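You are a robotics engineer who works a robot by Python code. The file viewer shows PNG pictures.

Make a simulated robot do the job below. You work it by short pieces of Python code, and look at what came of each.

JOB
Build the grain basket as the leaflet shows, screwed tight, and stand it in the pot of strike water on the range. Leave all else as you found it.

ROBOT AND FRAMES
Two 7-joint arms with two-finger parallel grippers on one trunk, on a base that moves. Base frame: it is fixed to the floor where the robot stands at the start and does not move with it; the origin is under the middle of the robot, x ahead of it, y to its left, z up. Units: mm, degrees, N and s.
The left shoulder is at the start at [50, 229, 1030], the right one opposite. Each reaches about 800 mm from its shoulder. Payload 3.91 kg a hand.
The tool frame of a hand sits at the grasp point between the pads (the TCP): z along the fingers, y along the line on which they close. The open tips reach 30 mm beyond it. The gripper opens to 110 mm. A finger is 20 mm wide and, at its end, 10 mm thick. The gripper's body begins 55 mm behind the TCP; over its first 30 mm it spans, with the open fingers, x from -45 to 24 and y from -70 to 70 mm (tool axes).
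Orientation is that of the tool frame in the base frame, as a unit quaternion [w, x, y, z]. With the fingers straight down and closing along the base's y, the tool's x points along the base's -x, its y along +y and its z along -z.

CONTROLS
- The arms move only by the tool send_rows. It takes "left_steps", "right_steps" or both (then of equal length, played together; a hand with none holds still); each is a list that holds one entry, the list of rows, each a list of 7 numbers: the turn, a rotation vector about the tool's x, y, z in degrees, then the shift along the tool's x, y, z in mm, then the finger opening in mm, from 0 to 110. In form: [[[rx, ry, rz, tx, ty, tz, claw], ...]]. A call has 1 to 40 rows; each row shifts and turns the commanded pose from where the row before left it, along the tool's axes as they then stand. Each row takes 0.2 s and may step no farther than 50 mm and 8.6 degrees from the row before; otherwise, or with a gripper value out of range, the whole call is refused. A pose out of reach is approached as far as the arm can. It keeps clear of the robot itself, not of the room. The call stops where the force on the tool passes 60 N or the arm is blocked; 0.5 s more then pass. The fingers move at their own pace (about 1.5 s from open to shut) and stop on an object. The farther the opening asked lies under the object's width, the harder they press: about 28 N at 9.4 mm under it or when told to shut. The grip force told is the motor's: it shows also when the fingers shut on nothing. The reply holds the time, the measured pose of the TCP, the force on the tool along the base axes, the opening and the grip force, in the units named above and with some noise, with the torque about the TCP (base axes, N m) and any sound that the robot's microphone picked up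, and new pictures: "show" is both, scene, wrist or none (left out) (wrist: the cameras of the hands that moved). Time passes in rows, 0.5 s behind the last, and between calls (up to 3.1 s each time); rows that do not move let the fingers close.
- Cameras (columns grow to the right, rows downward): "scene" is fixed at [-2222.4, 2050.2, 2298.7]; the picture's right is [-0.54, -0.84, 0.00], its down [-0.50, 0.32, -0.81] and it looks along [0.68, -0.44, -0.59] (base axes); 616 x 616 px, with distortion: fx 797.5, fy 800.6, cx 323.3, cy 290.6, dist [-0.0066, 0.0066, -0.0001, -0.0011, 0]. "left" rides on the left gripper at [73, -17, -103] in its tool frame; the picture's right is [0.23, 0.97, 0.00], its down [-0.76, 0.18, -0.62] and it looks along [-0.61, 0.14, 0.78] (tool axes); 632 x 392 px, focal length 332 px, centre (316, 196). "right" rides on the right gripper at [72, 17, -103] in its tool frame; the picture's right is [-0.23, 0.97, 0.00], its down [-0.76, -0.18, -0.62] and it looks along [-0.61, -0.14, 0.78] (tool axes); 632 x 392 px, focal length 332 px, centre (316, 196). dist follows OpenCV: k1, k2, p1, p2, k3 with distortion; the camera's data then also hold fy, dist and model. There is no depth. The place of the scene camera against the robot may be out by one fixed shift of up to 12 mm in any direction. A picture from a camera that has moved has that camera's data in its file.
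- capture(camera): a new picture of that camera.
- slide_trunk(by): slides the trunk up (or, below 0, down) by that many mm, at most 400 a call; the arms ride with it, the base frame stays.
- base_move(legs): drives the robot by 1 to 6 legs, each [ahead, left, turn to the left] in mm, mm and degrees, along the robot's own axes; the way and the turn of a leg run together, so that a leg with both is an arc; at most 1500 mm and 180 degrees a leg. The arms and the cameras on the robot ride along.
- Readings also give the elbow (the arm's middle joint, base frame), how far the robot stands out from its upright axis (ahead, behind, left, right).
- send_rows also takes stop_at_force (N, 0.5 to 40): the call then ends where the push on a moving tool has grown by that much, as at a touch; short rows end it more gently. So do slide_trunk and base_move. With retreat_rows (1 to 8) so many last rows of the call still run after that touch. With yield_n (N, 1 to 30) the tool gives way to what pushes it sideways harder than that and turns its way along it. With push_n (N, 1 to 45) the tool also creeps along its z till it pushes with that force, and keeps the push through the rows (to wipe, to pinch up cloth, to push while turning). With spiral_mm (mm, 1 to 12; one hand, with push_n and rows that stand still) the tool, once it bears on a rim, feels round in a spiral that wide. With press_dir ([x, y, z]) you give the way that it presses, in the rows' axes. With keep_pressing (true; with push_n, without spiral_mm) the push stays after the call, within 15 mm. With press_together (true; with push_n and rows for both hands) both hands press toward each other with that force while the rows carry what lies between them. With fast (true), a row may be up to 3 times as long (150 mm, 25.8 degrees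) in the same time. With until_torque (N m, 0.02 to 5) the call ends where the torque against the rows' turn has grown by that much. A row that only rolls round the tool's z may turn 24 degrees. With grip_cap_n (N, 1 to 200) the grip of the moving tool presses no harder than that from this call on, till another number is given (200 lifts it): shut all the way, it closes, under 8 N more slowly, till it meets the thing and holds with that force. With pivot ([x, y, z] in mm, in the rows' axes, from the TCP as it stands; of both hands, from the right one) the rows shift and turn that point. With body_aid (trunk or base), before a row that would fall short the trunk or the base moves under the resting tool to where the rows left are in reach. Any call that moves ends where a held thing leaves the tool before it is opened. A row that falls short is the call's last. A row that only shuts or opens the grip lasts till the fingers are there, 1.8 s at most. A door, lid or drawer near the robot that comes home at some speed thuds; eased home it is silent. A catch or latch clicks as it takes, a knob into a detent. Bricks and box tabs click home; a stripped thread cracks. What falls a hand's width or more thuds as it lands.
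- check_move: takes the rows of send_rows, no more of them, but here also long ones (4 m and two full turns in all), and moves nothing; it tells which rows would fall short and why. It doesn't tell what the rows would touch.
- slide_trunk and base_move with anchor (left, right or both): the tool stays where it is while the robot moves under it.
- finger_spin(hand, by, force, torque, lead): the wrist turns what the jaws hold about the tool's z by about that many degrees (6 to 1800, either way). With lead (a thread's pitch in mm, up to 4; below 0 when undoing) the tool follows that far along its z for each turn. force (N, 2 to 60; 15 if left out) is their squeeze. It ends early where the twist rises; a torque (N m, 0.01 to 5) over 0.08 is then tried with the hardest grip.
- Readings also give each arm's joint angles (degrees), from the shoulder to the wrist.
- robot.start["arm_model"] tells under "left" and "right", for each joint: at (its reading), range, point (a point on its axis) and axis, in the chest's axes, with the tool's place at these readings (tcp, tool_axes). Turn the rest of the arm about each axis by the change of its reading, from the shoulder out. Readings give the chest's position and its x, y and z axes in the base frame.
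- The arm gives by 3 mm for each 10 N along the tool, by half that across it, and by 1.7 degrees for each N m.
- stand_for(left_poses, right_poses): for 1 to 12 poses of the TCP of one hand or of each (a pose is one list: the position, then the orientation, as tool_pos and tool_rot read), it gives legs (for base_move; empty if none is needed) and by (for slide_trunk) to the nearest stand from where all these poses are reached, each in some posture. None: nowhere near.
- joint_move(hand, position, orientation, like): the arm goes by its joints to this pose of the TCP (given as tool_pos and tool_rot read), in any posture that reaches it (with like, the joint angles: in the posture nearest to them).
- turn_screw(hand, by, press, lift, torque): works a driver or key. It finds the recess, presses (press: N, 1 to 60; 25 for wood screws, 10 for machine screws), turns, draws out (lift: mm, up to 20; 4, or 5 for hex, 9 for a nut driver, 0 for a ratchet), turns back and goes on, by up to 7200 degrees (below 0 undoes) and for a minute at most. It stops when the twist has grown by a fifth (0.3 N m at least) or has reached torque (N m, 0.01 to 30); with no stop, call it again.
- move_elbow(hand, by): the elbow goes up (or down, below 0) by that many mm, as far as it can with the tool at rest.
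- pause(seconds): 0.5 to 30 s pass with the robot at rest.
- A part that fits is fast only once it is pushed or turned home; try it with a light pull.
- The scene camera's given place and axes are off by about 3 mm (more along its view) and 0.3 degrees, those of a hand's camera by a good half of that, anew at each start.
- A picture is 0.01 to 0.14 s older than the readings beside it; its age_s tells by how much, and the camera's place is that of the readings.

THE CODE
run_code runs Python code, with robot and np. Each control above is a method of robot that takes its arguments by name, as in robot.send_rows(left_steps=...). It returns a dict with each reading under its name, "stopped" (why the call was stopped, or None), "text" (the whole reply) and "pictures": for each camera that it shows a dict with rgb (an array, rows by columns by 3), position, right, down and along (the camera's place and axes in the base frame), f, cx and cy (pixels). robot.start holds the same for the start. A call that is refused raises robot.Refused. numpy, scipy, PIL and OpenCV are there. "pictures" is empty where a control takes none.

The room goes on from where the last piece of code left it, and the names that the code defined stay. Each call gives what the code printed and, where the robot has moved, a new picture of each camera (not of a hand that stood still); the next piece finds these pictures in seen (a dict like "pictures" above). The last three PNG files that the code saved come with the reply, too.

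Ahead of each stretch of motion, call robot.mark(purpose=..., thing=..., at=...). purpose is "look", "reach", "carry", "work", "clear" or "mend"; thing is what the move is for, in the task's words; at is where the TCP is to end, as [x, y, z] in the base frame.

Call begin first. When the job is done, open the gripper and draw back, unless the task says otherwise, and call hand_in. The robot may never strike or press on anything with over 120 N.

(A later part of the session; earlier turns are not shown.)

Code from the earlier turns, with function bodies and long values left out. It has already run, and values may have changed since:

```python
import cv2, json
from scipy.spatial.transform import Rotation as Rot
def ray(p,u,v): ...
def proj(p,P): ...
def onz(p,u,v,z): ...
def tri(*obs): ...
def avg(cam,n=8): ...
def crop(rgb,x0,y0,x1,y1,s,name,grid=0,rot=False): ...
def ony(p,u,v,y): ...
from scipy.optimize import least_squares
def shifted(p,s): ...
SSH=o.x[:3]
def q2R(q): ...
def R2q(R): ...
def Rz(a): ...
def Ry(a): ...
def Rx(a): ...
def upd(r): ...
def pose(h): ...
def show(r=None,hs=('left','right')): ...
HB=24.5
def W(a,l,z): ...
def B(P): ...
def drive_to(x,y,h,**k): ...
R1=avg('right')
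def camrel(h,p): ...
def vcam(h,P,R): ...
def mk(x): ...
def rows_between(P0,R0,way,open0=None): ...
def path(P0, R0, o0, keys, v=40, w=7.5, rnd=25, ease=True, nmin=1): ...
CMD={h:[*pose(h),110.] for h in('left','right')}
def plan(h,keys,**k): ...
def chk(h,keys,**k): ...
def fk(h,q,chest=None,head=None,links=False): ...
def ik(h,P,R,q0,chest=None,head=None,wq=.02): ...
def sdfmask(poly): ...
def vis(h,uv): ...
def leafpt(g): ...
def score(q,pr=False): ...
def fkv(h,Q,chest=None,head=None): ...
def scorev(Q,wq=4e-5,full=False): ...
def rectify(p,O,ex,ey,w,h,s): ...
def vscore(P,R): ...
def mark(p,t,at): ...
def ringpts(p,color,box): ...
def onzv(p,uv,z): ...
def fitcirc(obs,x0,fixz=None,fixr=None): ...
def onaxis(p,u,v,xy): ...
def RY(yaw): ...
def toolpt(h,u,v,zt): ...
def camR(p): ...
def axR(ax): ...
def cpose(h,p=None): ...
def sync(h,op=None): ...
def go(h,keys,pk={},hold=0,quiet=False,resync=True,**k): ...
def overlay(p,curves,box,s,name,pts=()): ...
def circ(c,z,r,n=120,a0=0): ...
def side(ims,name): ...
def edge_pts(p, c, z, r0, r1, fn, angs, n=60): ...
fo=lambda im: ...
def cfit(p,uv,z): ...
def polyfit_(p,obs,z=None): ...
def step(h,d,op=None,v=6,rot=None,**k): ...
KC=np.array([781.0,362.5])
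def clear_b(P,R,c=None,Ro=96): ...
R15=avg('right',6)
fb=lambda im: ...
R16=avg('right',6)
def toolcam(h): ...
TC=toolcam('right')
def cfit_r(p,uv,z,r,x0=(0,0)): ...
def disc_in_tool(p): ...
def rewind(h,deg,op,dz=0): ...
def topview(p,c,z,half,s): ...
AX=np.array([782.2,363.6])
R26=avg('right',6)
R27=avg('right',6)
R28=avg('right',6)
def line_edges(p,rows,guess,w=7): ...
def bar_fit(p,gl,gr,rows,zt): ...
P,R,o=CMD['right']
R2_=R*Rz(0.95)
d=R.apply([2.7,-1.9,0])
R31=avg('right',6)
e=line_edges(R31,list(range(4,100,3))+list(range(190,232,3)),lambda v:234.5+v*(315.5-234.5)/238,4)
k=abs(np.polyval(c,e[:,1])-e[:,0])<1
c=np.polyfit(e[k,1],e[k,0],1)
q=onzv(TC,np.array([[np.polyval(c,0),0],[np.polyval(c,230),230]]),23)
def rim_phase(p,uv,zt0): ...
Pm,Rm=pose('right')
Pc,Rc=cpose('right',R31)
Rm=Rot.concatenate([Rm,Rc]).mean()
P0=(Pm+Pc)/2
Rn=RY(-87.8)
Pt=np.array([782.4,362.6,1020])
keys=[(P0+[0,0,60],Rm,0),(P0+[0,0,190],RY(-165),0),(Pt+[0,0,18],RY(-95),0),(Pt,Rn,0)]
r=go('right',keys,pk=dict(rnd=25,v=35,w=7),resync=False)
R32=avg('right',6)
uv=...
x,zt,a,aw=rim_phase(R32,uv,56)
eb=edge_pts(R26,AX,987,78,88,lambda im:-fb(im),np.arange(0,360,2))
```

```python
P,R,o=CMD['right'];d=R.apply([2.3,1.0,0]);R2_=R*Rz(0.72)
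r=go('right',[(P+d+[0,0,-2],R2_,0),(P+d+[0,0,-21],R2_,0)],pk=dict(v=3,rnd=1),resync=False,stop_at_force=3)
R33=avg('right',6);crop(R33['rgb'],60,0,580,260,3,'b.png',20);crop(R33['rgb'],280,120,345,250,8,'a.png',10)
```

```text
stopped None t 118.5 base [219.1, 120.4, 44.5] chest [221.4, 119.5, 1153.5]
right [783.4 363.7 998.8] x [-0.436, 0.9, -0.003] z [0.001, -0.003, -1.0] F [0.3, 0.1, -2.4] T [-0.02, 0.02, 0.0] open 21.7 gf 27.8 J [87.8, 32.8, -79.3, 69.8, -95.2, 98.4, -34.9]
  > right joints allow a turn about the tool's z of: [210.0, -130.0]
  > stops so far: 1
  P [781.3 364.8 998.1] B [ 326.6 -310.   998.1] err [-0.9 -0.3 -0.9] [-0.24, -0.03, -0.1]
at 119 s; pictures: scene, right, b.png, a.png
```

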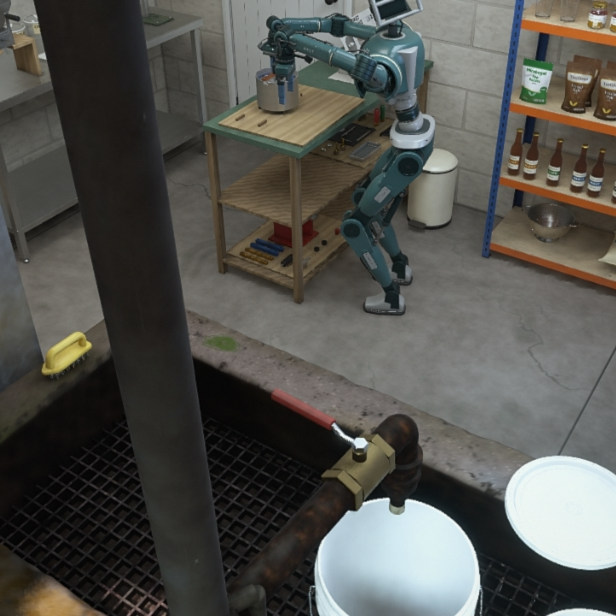

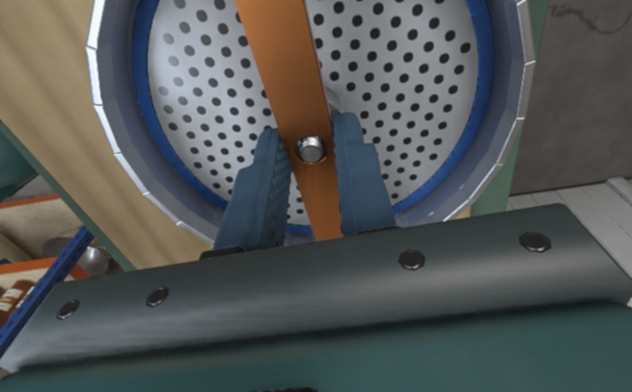

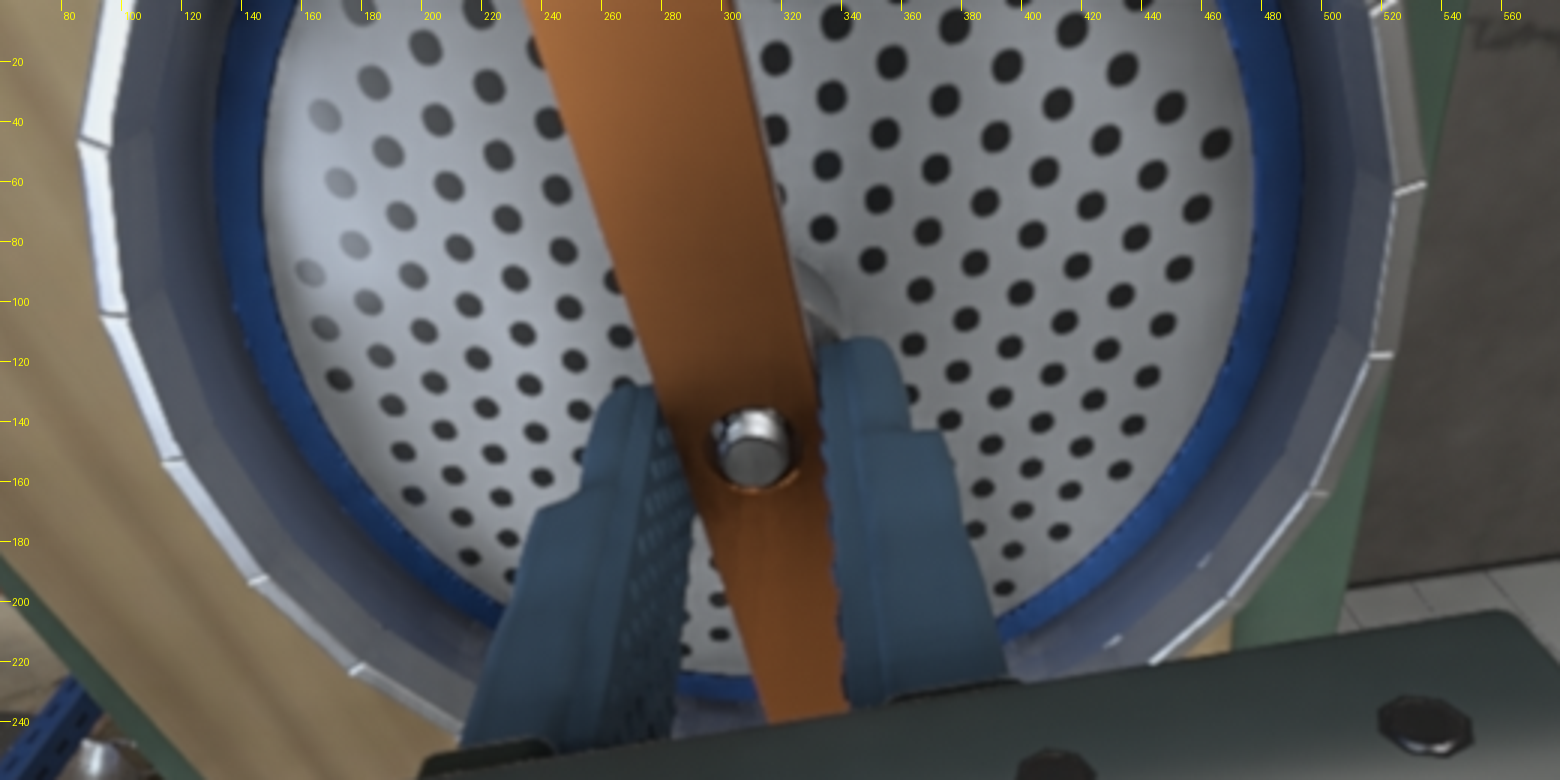

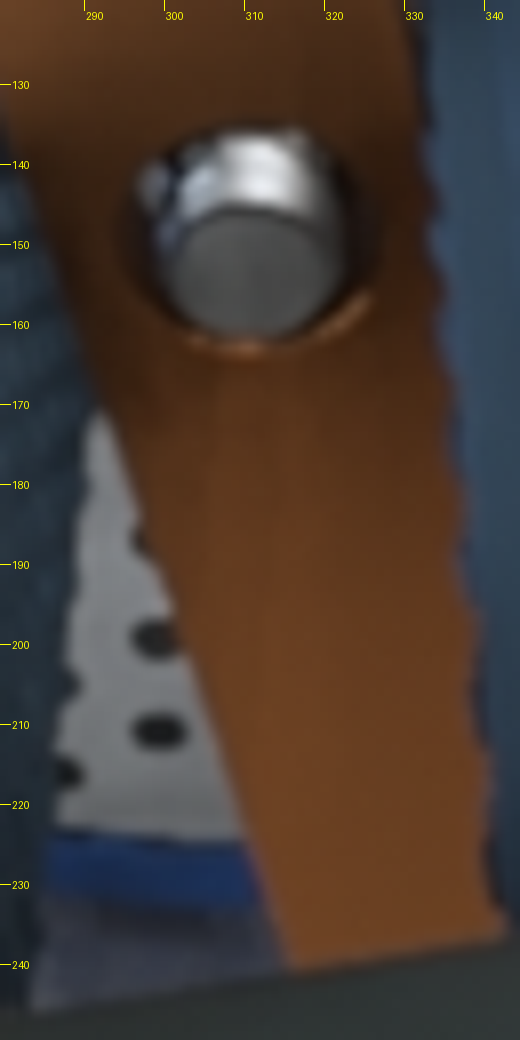

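```python
uv=[(85,45.5),(92,104),(113.5,153),(142.3,194),(176,224.5),(535,61),(524,118),(502.5,164.5)]
print(rim_phase(R33,uv,35))
r=step('right',[0,0,-20],v=2,stop_at_force=4)
R34=avg('right',6);crop(R34['rgb'],280,120,345,250,8,'a.png',10)
S5=shifted(avg('scene',8),SSH);crop(S5['rgb'],250,55,310,115,14,'b.png',10)
```

```text
([1.16, -1.46, 96.0], 35.1, [-53.01, -67.94, -82.73, -98.17, -113.23, 83.04, 98.12, 112.96], [-0.41, -0.48, -0.69, -0.24, -0.19, -1.45, -1.54, -1.37])
stopped stopped in row 7 (right hand): the force on the tool changed by as much as was asked; the commanded pose now lies on the row's line, as far along as the tool got t 120.3 base [219.1, 120.5, 44.5] chest [221.3, 119.5, 1153.5]
right [782.1 362.9 992.6] x [-0.438, 0.899, 0.001] z [0.001, 0.002, -1.0] F [-0.3, -0.7, -1.7] T [0.01, 0.02, 0.01] open 21.7 gf 27.8 J [87.1, 33.1, -79.4, 70.1, -95.4, 97.5, -35.0]
  > right joints allow a turn about the tool's z of: [210.0, -130.0]
  > stops so far: 1
  > stopped in row 7 (right hand): the force on the tool changed by as much as was asked; the commanded pose now lies on the row's line, as far along as the tool got
  P [782.1 364.7 991.1] B [ 327.3 -310.3  991.1] err [-0.1 -0.4 12.1] [0.06, 0.1, -0.01]
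at 120 s; pictures: scene, right, a.png, b.png
```

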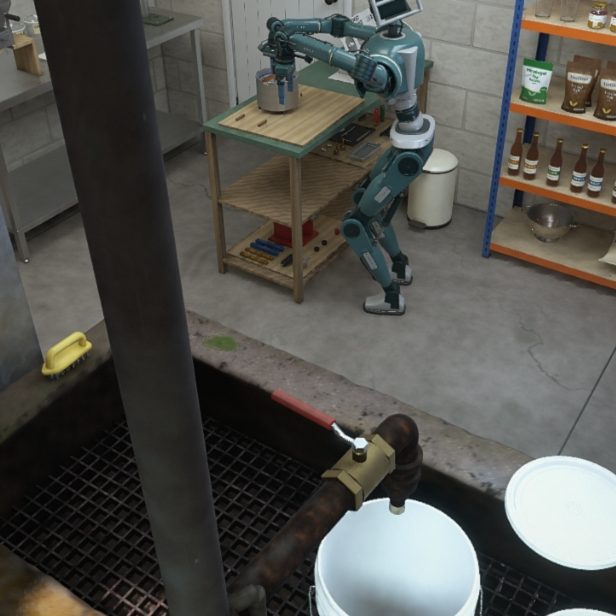

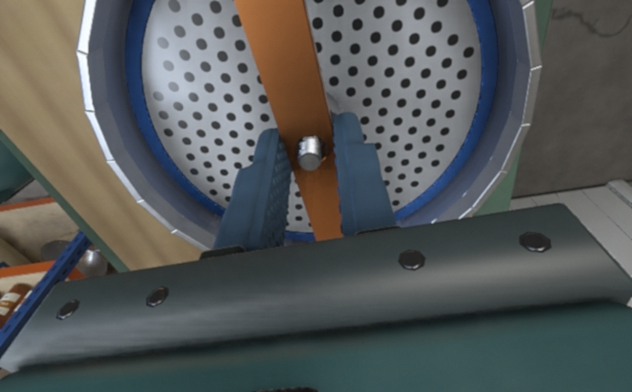

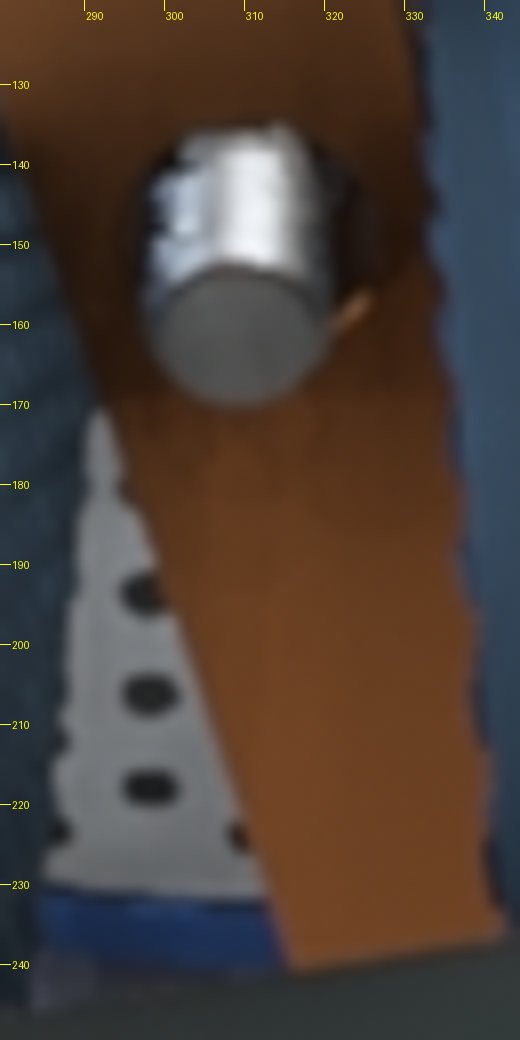

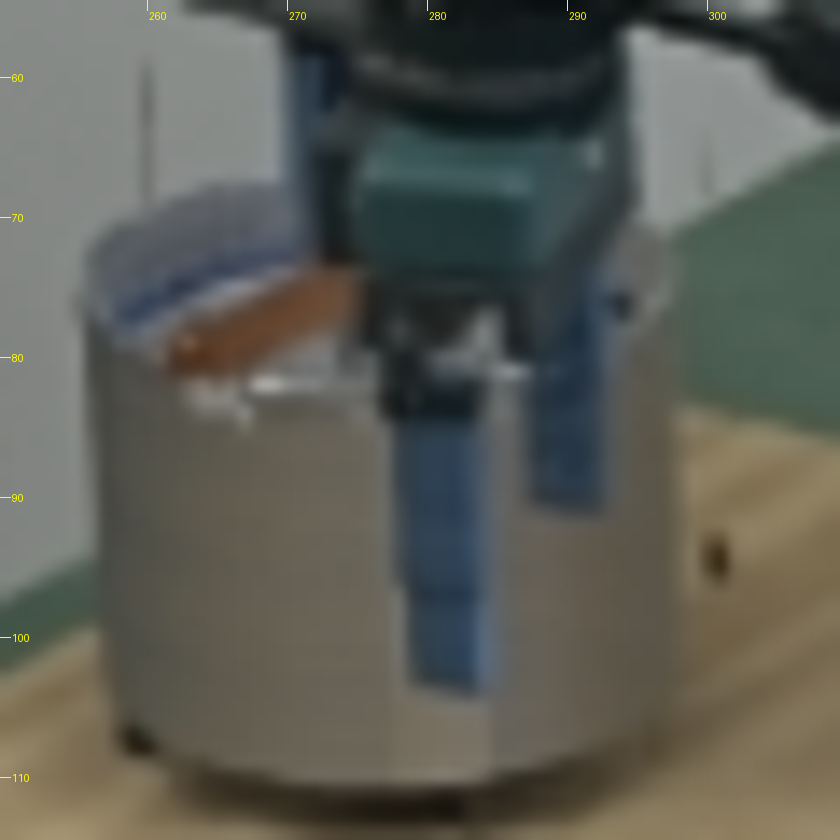

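```python
print(toolpt('right',309.3,161.6,12.5))
P,R,o=CMD['right'];d=R.apply([-0.2,-0.7,0])
r=go('right',[(P+d,R,0),(P+d+[0,0,-12],R,0)],pk=dict(v=1.5,rnd=.5),resync=False,stop_at_force=5)
R35=avg('right',6);crop(R35['rgb'],280,120,345,250,8,'a.png',10)
S5=shifted(avg('scene',8),SSH);crop(S5['rgb'],250,55,310,115,14,'b.png',10)
```

```text
[ 1.1 -1.9 12.5]
stopped stopped in row 9 (right hand): the force on the tool changed by as much as was asked; the commanded pose now lies on the row's line, as far along as the tool got t 122.7 base [219.1, 120.4, 44.5] chest [221.1, 119.4, 1153.5]
right [782.1 363.1 985. ] x [-0.438, 0.899, -0.001] z [0.003, 0.001, -1.0] F [-0.7, 0.1, 0.5] T [-0.05, 0.0, 0.0] open 21.7 gf 28.3 J [86.5, 33.2, -79.7, 70.5, -95.9, 96.9, -34.8]
  > right joints allow a turn about the tool's z of: [210.0, -130.0]
  > stops so far: 1
  > stopped in row 9 (right hand): the force on the tool changed by as much as was asked; the commanded pose now lies on the row's line, as far along as the tool got
  P [780.7 365.4 985. ] B [ 326.2 -309.1  985. ] err [-0.9  1.2  5.9] [-0.12, -0.28, -0.05]
at 123 s; pictures: scene, right, a.png, b.png
```

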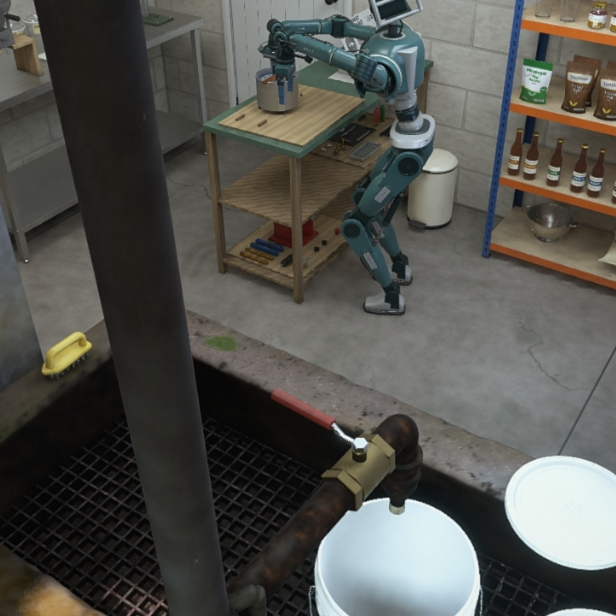

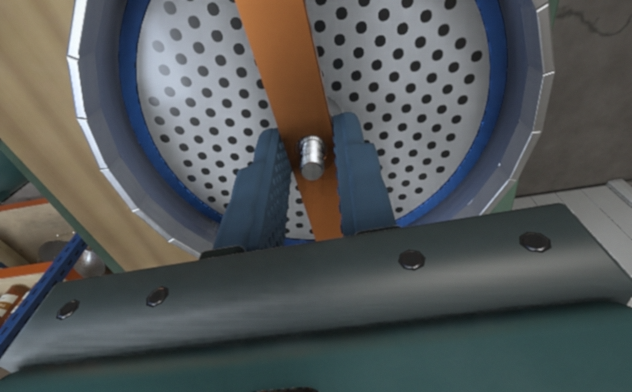

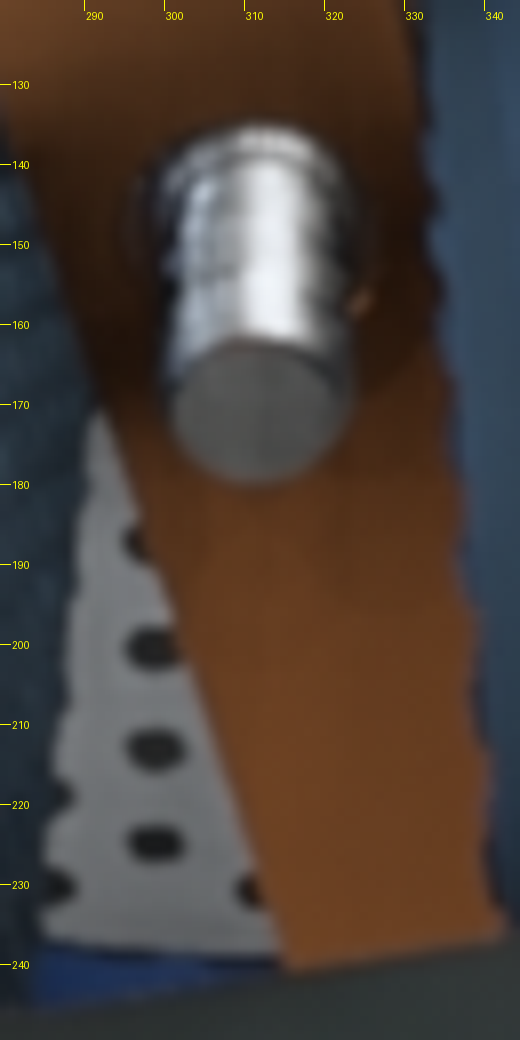

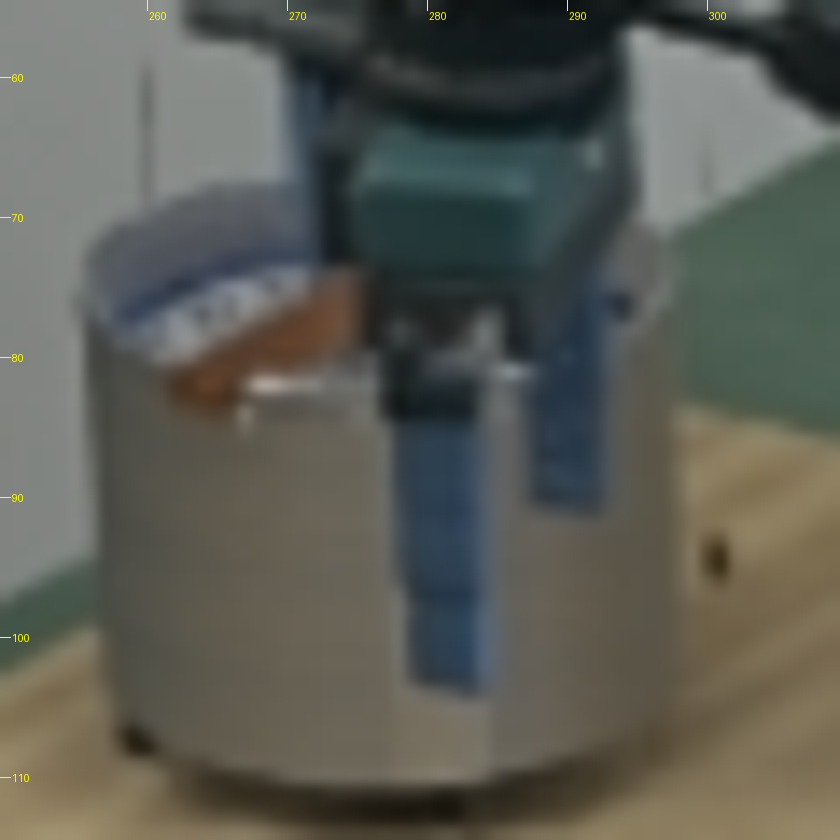

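```python
mark('clear','cross bar',[782,364,1030])
r=upd(robot.send_rows(right_steps=[[[0,0,0,0,0,0,44]]]));show(r,('right',))
R36=avg('right',6);side([overlay(p,[],(270,110,350,240),6,None) for p in(R35,R36)],'a.png')
def knob_pts(x):
    cx,cy,ang,zh,L,rh,rn,rb,z0=x;u=np.array([np.cos(np.radians(ang)),np.sin(np.radians(ang)),0]);v=np.cross([0,0,1],u);t=np.linspace(0,2*np.pi,40)
    ring=lambda s,r:np.array([cx,cy,zh])+s*u+r*(np.outer(np.cos(t),v)+np.outer(np.sin(t),[0,0,1]))
    H=np.vstack([ring(-L/2,rh-2.5),ring(-L/2+2.5,rh),ring(L/2-2.5,rh),ring(L/2,rh-2.5)])
    return [H,np.vstack([circ((cx,cy),z0,rn,39),circ((cx,cy),zh,rn,39)]),np.vstack([circ((cx,cy),z0,rb,39),circ((cx,cy),z0+14,rb,39)])]
def sil(p,parts,box,s=4):
    x0,y0,x1,y1=box;m=np.zeros(((y1-y0)*s,(x1-x0)*s),np.uint8)
    for P in parts:
        uv=((proj(p,P)-[x0,y0]+.5)*s-.5)*16;cv2.fillConvexPoly(m,cv2.convexHull(uv.astype(np.int32)),255,cv2.LINE_AA,4)
    return cv2.GaussianBlur(cv2.resize(m.astype(np.float32)/255,(x1-x0,y1-y0),interpolation=cv2.INTER_AREA),(0,0),1.)
views=[(R15,(410,68,485,158)),(R1,(255,198,292,236)),(R16,(445,128,555,200))]
def dark(p,box):
    x0,y0,x1,y1=box;g_=p['rgb'][y0:y1,x0:x1,0].astype(np.float32);return cv2.GaussianBlur(np.clip((75-g_)/25,0,1),(0,0),.8)
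def res(x):
    out=[]
    for i,(p,bx) in enumerate(views):
        q=shifted(p,np.array([*x[9+2*i:11+2*i],0]));out.append((sil(q,knob_pts(x[:9]),bx)-dark(p,bx)).ravel())
    return np.r_[np.concatenate(out),x[9:]*.7,(x[8]-812)*.7]
x0=np.array([934,196,HB+92,856,50,10,10.5,13,812,0,0,0,0,0,0.])
from scipy.optimize import approx_fprime
def jac(x):
    f0=res(x);return np.stack([(res(x+np.eye(len(x))[i]*.3)-res(x-np.eye(len(x))[i]*.3))/.6 for i in range(len(x))],1)
o=least_squares(res,x0,jac=jac,loss='soft_l1',f_scale=.3,max_nfev=30);print(o.x,o.x[2]-HB);KN=o.x
side([overlay(shifted(p,np.array([*o.x[9+2*i:11+2*i],0])),[(P,(0,255,0)) for P in knob_pts(o.x[:9])],bx,5,None) for i,(p,bx) in enumerate(views)],'b.png')
```

```text
stopped None t 123.2 base [219.1, 120.4, 44.5] chest [221.2, 119.4, 1153.5]
right [782.1 363.1 984.9] x [-0.438, 0.899, -0.003] z [0.003, -0.002, -1.0] F [0.1, 0.5, 1.5] T [-0.02, 0.01, -0.02] open 43.9 gf 0.1 J [86.5, 33.2, -79.7, 70.5, -95.9, 96.9, -34.8]
  > right joints allow a turn about the tool's z of: [210.0, -130.0]
  > stops so far: 1
[927.3 202.5 115.9 865.6  46.    9.8   9.9  13.3 818.1  -3.6  -0.    0.9   6.4   0.1  -1.7] 91.41626675798742
at 123 s; pictures: scene, right, a.png, b.png
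```

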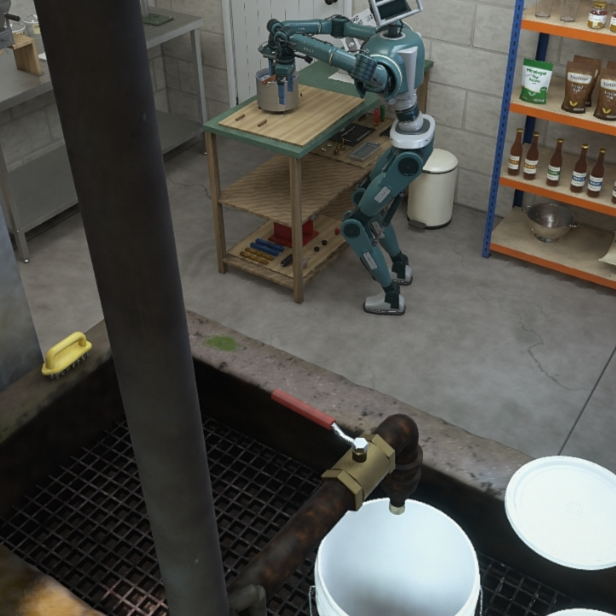

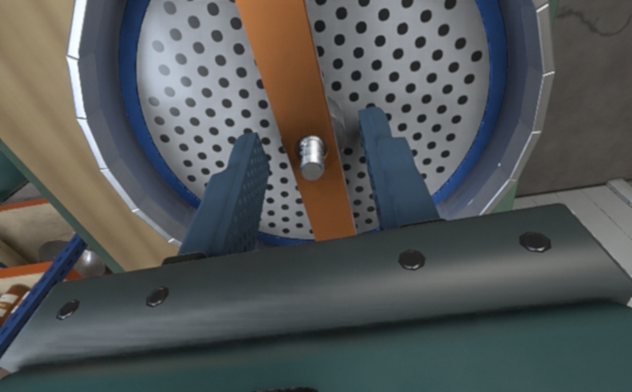

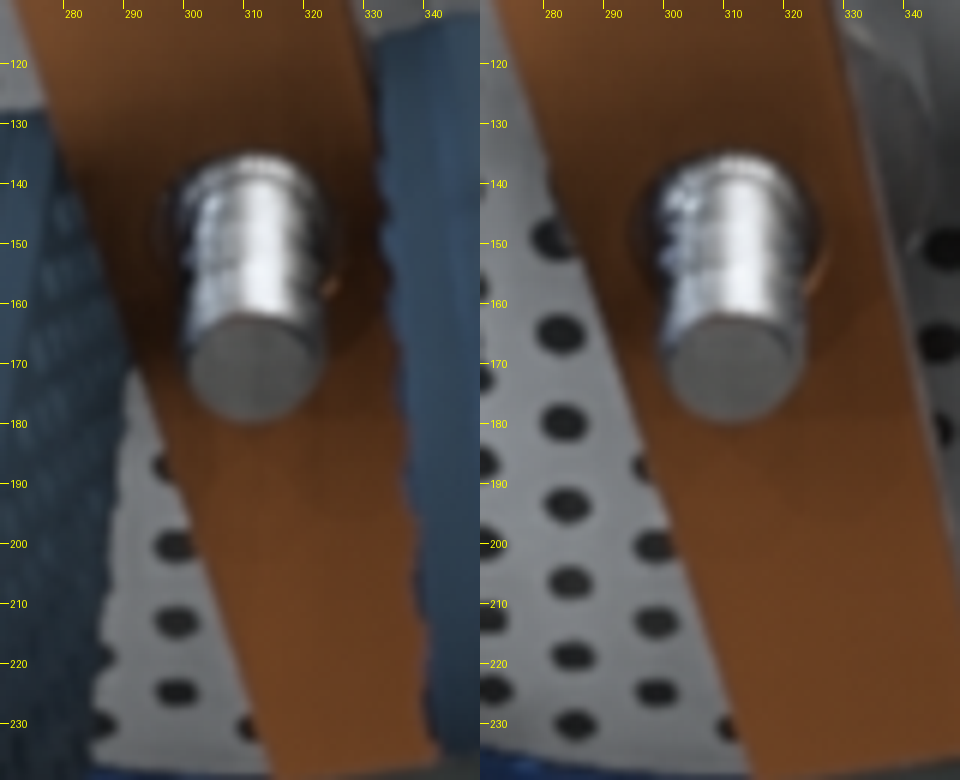

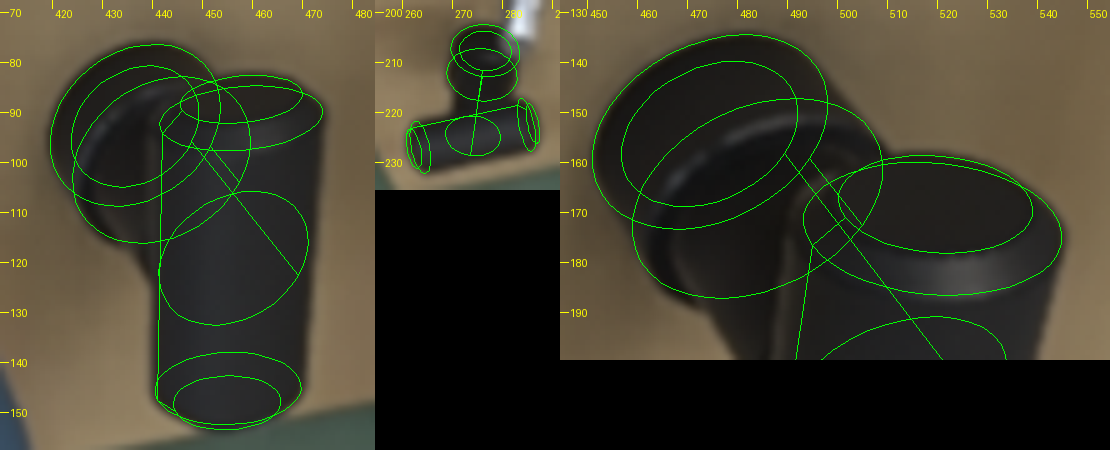

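```python
Pm,Rm=pose('right');Pc,Rc=cpose('right',R36);CMD['right']=[(Pm+Pc)/2,Rot.concatenate([Rm,Rc]).mean(),44]
P0,R0_,_=CMD['right'];NC=np.array([931.,199.]);Rk=RY(1.4)
Pk=np.array([*NC,925])
mark('reach','T-knob',[*NC,878])
keys=[(P0+[0,0,45],RY(-80),50),(np.array([*(NC*.85+KC*.15),1025]),RY(-28),70),(Pk+[0,0,25],Rk,70),(Pk,Rk,70)]
chk('right',keys,rnd=15,w=8)
r=go('right',keys,pk=dict(rnd=15,w=8),resync=False)
R37=avg('right',6);crop(R37['rgb'],230,40,400,180,7,'b.png',10)
```

```text
13 every row is in reach
stopped None t 126.4 base [219.1, 120.4, 44.5] chest [220.8, 119.7, 1159.2]
right [931.  197.5 926.9] x [-0.901, -0.435, 0.002] z [-0.002, -0.002, -1.0] F [-0.2, 0.3, -0.2] T [-0.03, 0.01, -0.03] open 69.8 gf 0.2 J [81.1, 50.3, -81.7, 56.6, -95.5, 88.2, -155.3]
  > right joints allow a turn about the tool's z of: [330.0, -10.0]
  > stops so far: 1
  P [928.1 198.1 926. ] B [ 391.  -522.6  926. ] err [-2.9 -0.9  1. ] [-0.23, 0.11, -0.11]
at 126 s; pictures: scene, right, b.png
```

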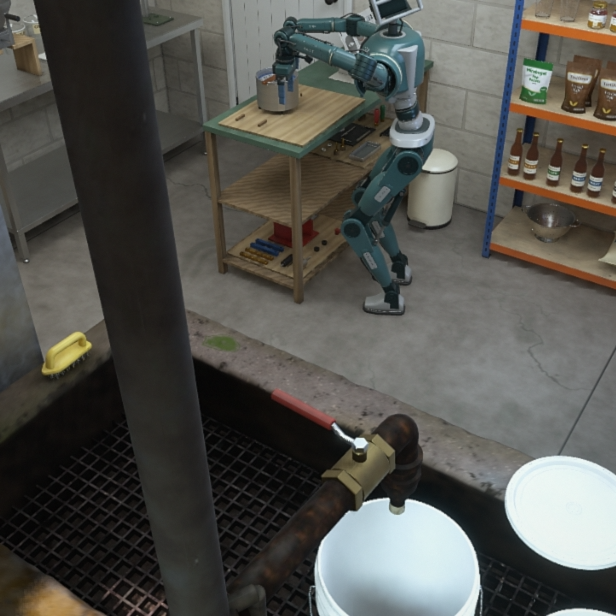

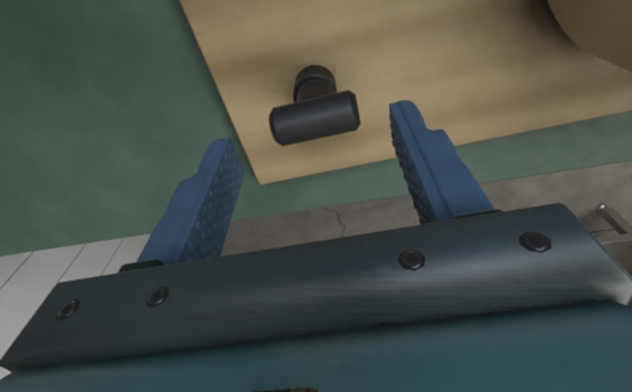

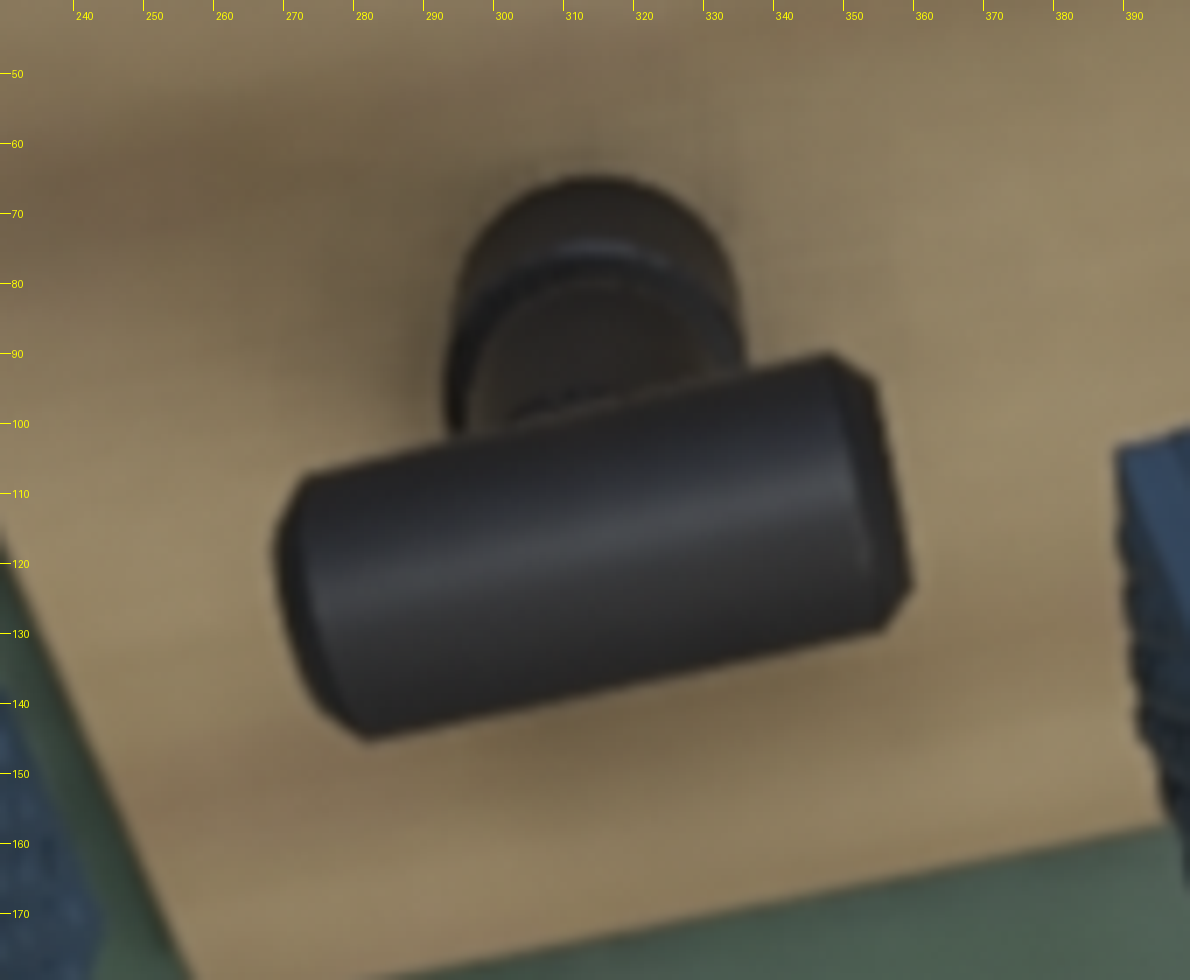

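```python
views=[(R15,(410,68,485,158)),(R37,(258,55,370,155)),(R16,(445,128,555,200))]
def dark(p,box):
    x0,y0,x1,y1=box;g_=p['rgb'][y0:y1,x0:x1].astype(np.float32);b=g_[...,0]-g_[...,2];return cv2.GaussianBlur(np.clip((22-b)/14,0,1),(0,0),.8)
def res(x):
    out=[]
    for i,(p,bx) in enumerate(views):
        q=shifted(p,np.array([*x[9+2*i:11+2*i],0]));out.append((sil(q,knob_pts(x[:9]),bx)-dark(p,bx)).ravel())
    return np.r_[np.concatenate(out),x[9:]*.7,(x[8]-812)*.7]
x0=np.array([931,198,HB+91.4,860,48,10,10.5,13,812,0,0,0,0,0,0.])
o=least_squares(res,x0,jac=jac,loss='soft_l1',f_scale=.3,max_nfev=30);print(o.x,o.x[2]-HB);KN=o.x
side([overlay(shifted(p,np.array([*o.x[9+2*i:11+2*i],0])),[(P,(0,255,0)) for P in knob_pts(o.x[:9])],bx,4,None) for i,(p,bx) in enumerate(views)],'b.png')
Pc,Rc=cpose('right',R37);Pc=Pc+[*o.x[11:13],0]
print('knob in tool',Rc.inv().apply(np.array([KN[0],KN[1],KN[3]])-Pc),Rc.inv().apply(np.array([KN[0],KN[1],KN[8]])-Pc),Rc.inv().apply([np.cos(np.radians(KN[2])),np.sin(np.radians(KN[2])),0]).round(3).tolist())
```

```text
[932.2 201.2 116.3 862.8  45.7  10.1   9.8  13.1 814.6  -0.3  -0.   -0.2   2.6   2.5  -1.4] 91.7501592759978
knob in tool [-4.3 -1.2 63.1] [ -4.4  -1.  111.4] [0.008, 1.0, -0.003]
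at 126 s; pictures: b.png
```

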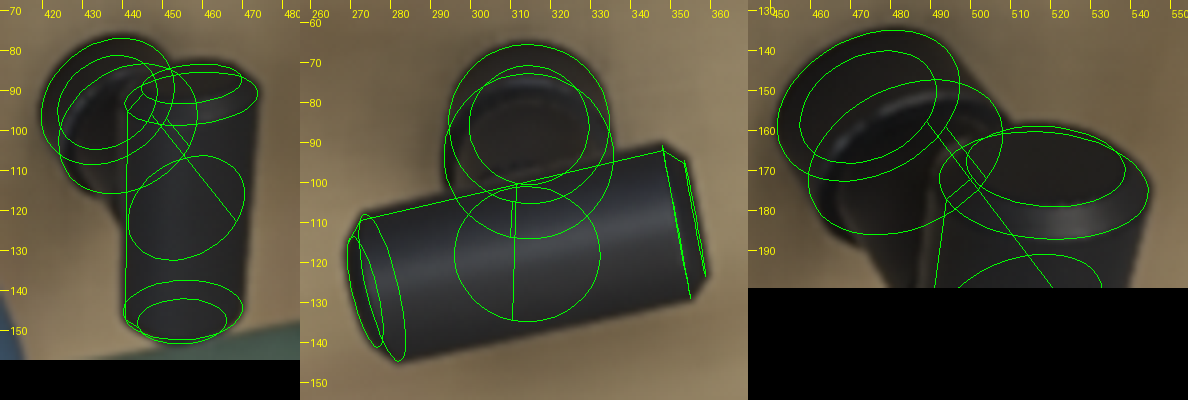

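```python
P,R,o=CMD['right'];d=R.apply([-5.4,0,0]);R2_=R*Rz(-0.4)
r=go('right',[(P+d+[0,0,-20],R2_,66),(P+d+[0,0,-48],R2_,58)],pk=dict(v=18,rnd=8),resync=False)
R38=avg('right',6)
views=[(R37,(258,55,370,155)),(R38,(252,70,372,195))]
def knob_in_tool(p,box,x0,shape):
    def rs(y):
        x=[y[0],y[1],y[3],y[2],*shape];parts=knob_pts([x[0],x[1],x[2],-x[3],shape[0],shape[1],shape[2],shape[3],-x[3]-shape[4]])
        parts=[P*[1,1,-1] for P in parts];return (sil(TC,parts,box)-dark(p,box)).ravel()
    def jc(y): return np.stack([(rs(y+np.eye(4)[i]*.3)-rs(y-np.eye(4)[i]*.3))/.6 for i in range(4)],1)
    return least_squares(rs,x0,jac=jc,loss='soft_l1',f_scale=.3,max_nfev=30).x
SH=(45.9,10.4,10.5,13.1,48.2)
print(knob_in_tool(R37,(258,55,370,155),[-4,-1,63,90],SH),knob_in_tool(R38,(258,75,366,190),[1,-1,16,90],SH))
crop(R38['rgb'],230,60,400,200,7,'b.png',10)
```

```text
stopped None t 127.9 base [219.1, 120.4, 44.5] chest [220.9, 119.8, 1159.2]
right [935.2 200.4 877.3] x [-0.897, -0.442, 0.006] z [-0.005, -0.003, -1.0] F [0.3, 0.2, 0.5] T [-0.01, 0.03, -0.02] open 57.7 gf 0.1 J [76.4, 47.3, -82.2, 51.1, -95.7, 82.7, -158.1]
  > right joints allow a turn about the tool's z of: [330.0, -10.0]
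  > stops so far: 1
  P [934.9 200.1 877.1] B [ 398.  -523.4  877.1] err [-1.  -1.2  0.1] [-0.25, 0.26, -0.17]
[-5.2 -1.4 65.4 89.4] [ 0.8 -1.4 15.2 89.7]
at 128 s; pictures: scene, right, b.png
```

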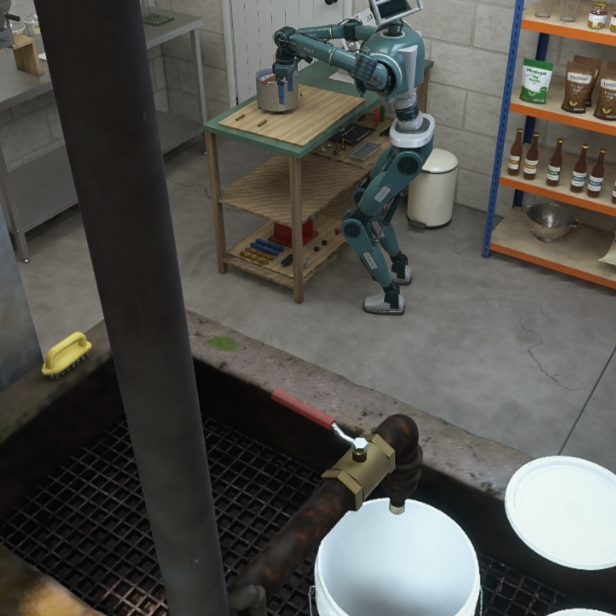

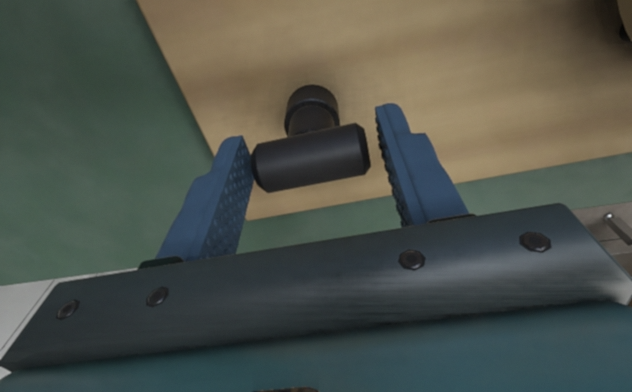

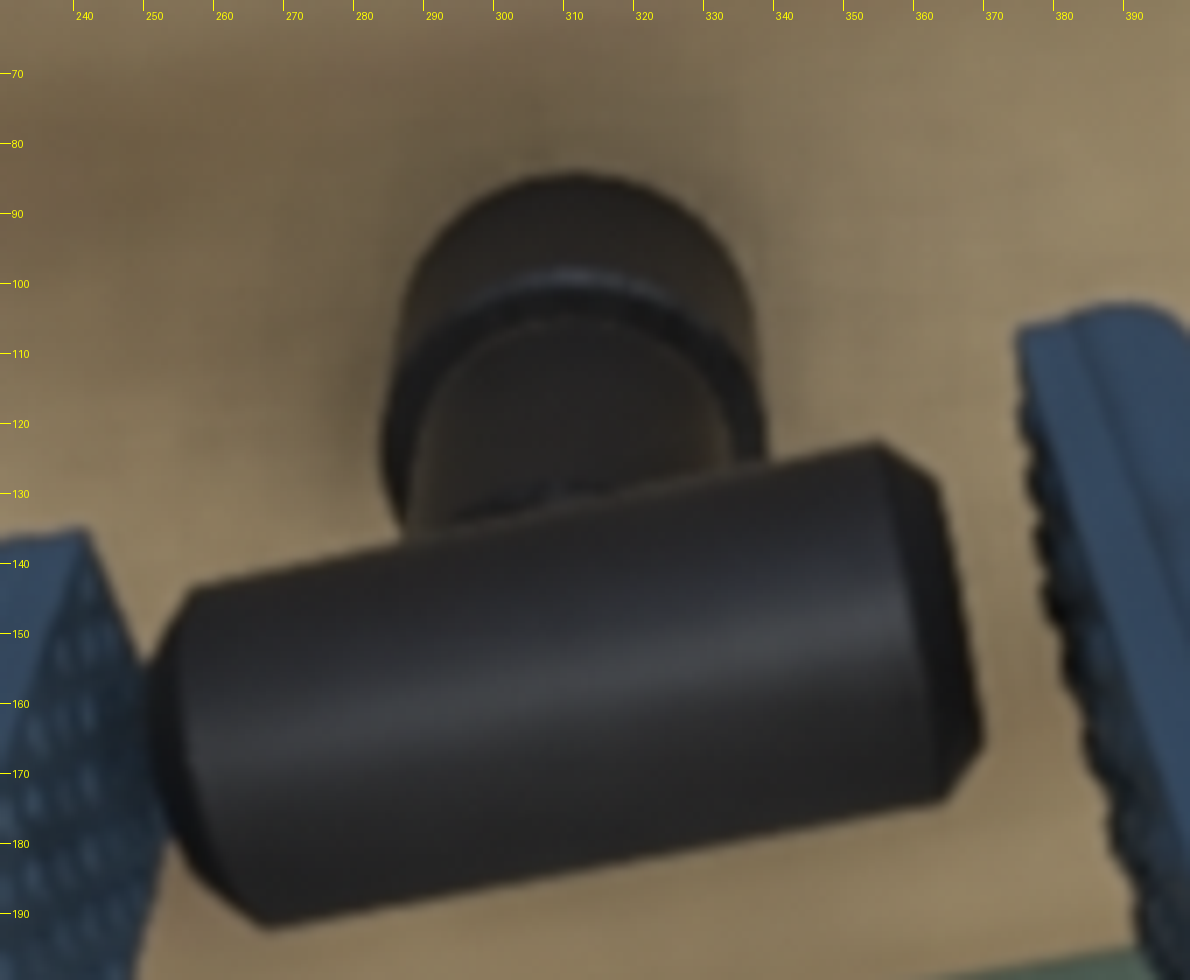

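```python
r=upd(robot.send_rows(right_steps=[[[0,0,0,0,0,0,0]]]));show(r,('right',))
R39=avg('right',4)
Pm,Rm=pose('right');Pc,Rc=cpose('right',R39);Rm=Rot.concatenate([Rm,Rc]).mean();P0=(Pm+Pc)/2;CMD['right']=[P0,Rm,0]
Rs=RY(36);Ps=np.array([782.0,364.0,1052])
mark('carry','T-knob',[782,364,1033])
keys=[(P0+[0,0,70],Rm,0),(P0+[0,0,190],RY(15),0),(Ps+[0,0,17],RY(34),0),(Ps,Rs,0)]
chk('right',keys,rnd=22,v=35)
r=go('right',keys,pk=dict(rnd=22,v=35),resync=False)
R40=avg('right',6);crop(R40['rgb'],230,40,400,200,6,'b.png',10)
def blue_in_tool(p):
    Pc,Rc=cpose('right',p);zt=.5*(Pc[2]+pose('right')[0][2])
    e=edge_pts(p,KC,937,78,88,lambda im:-fb(im),np.arange(0,360,2));x,_=cfit(TC,e,zt-937)
    zz=(zt-937+102.7)*83.1/x[2]-102.7
    return cfit(TC,e,zz)[0].round(2).tolist(),round(float(zz+937),1),len(e)
print(blue_in_tool(R40))
```

```text
stopped None t 128.8 base [219.1, 120.4, 44.5] chest [220.9, 119.7, 1159.2]
right [935.2 200.3 877.3] x [-0.897, -0.442, 0.004] z [-0.003, -0.003, -1.0] F [0.0, 0.4, -0.1] T [-0.01, -0.02, -0.02] open 47.2 gf 27.9 J [76.4, 47.4, -82.2, 51.2, -95.7, 82.7, -158.0]
  > right joints allow a turn about the tool's z of: [330.0, -10.0]
  > stops so far: 1
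14 every row is in reach
stopped None t 132.0 base [219.1, 120.4, 44.5] chest [221.0, 119.7, 1159.2]
right [ 781.   361.5 1051.8] x [-0.494, -0.87, -0.006] z [0.004, 0.005, -1.0] F [-0.4, 0.3, -0.6] T [0.02, 0.01, 0.0] open 47.2 gf 27.5 J [92.6, 32.4, -78.4, 69.1, -92.8, 102.7, -159.3]
  > right joints allow a turn about the tool's z of: [330.0, -10.0]
  > stops so far: 1
  P [ 781.   363.8 1050.8] B [ 325.9 -310.8 1050.8] err [-1.  -0.2 -1.2] [0.23, -0.33, -0.17]
([-0.98, -1.67, 83.1], 1050.7, 71)
at 132 s; pictures: scene, right, b.png
```

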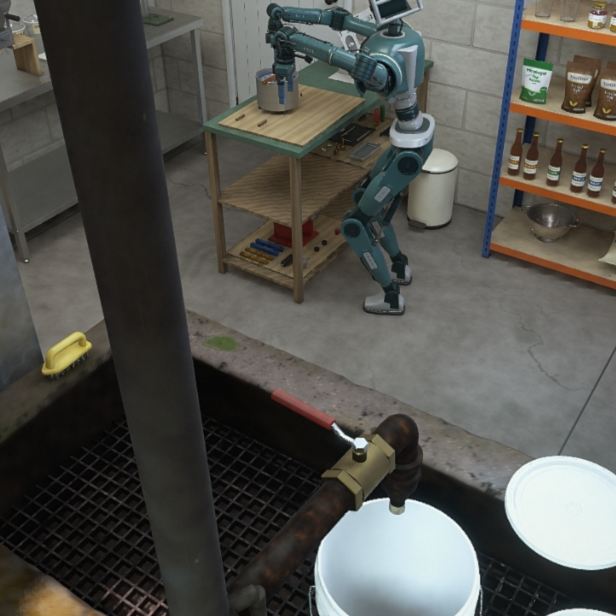

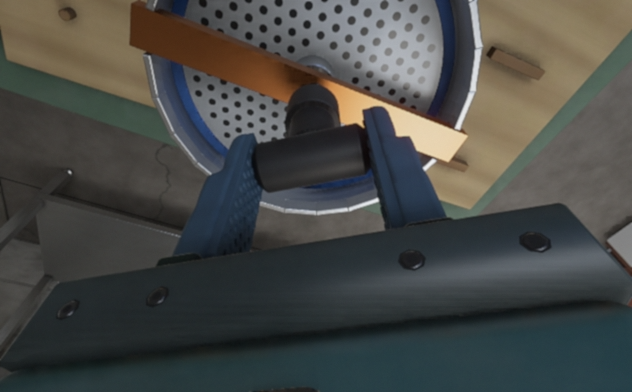

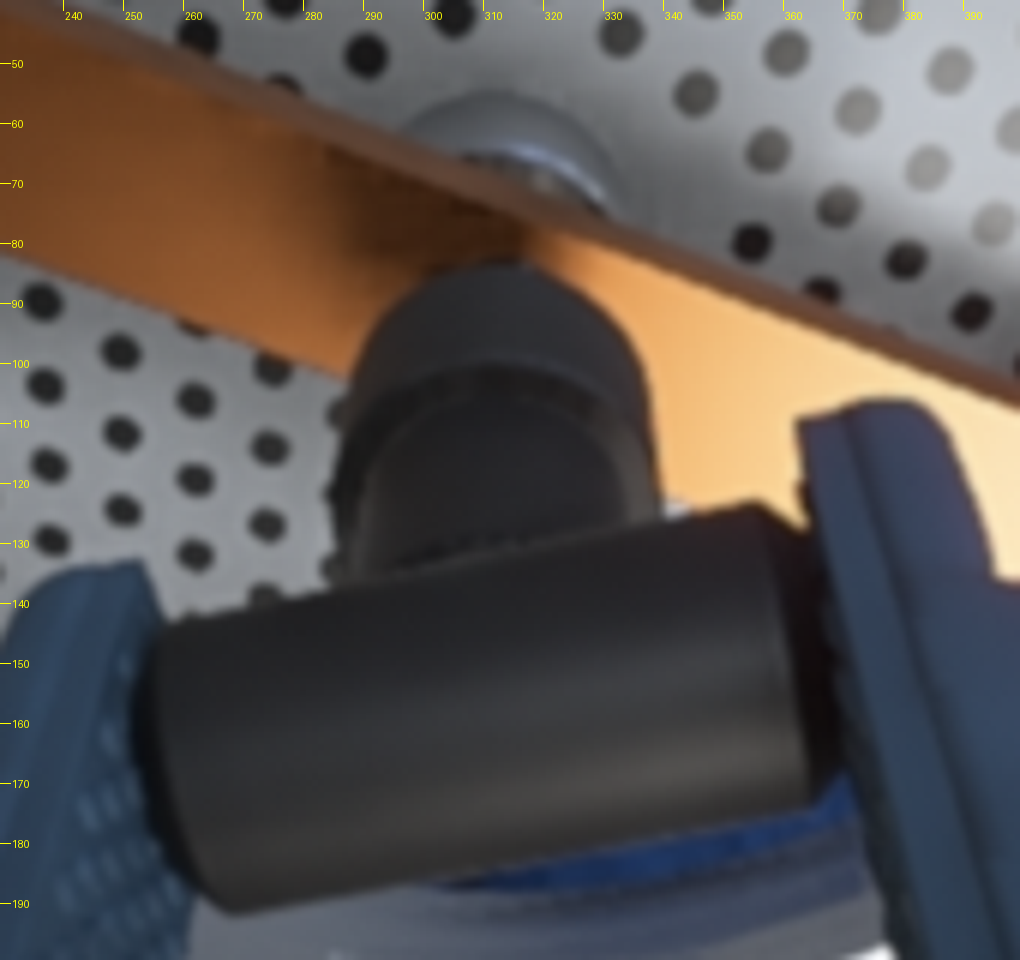

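```python
ft=[(311.5,83.8),(300,87.3),(323,87),(292,95),(332,94.5),(288.5,103),(336.5,103)]
print(cfit(TC,np.array(ft),65.2),cfit_r(TC,ft,65.2,13.3)[0])
fx=cfit_r(TC,ft,65.2,13.3)[0];dd=np.array([-1.25,-1.7])-fx;print(dd)
P,R,o=CMD['right'];d=R.apply([*(dd*.8),0])
mark('work','T-knob',[782,364,1028])
r=go('right',[(P+d+[0,0,-2],R,0),(P+d+[0,0,-25],R,0)],pk=dict(v=2.5,rnd=1),resync=False,stop_at_force=4)
R41=avg('right',6);crop(R41['rgb'],230,40,400,200,6,'b.png',10);print(blue_in_tool(R41))
```

```text
(array([ 0.8, -1.1, 13. ]), 0.14136501860761008) [ 0.4 -1.2]
[-1.6 -0.5]
stopped stopped in row 7 (right hand): the force on the tool changed by as much as was asked; the commanded pose now lies on the row's line, as far along as the tool got t 133.8 base [219.1, 120.4, 44.5] chest [220.7, 119.5, 1159.2]
right [ 782.1  363.3 1045.4] x [-0.495, -0.869, -0.001] z [0.003, -0.001, -1.0] F [0.2, -2.0, 0.2] T [-0.15, 0.02, -0.03] open 47.2 gf 27.9 J [92.1, 32.1, -78.7, 68.4, -93.1, 102.2, -159.7]
  > right joints allow a turn about the tool's z of: [330.0, -10.0]
  > stops so far: 1
  > stopped in row 7 (right hand): the force on the tool changed by as much as was asked; the commanded pose now lies on the row's line, as far along as the tool got
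  P [ 781.6  363.8 1044.4] B [ 326.4 -311.  1044.4] err [-1.4 -1.1 17.4] [-0.03, -0.12, -0.22]
([1.52, -0.96, 83.1], 1044.2, 77)
at 134 s; pictures: scene, right, b.png
```

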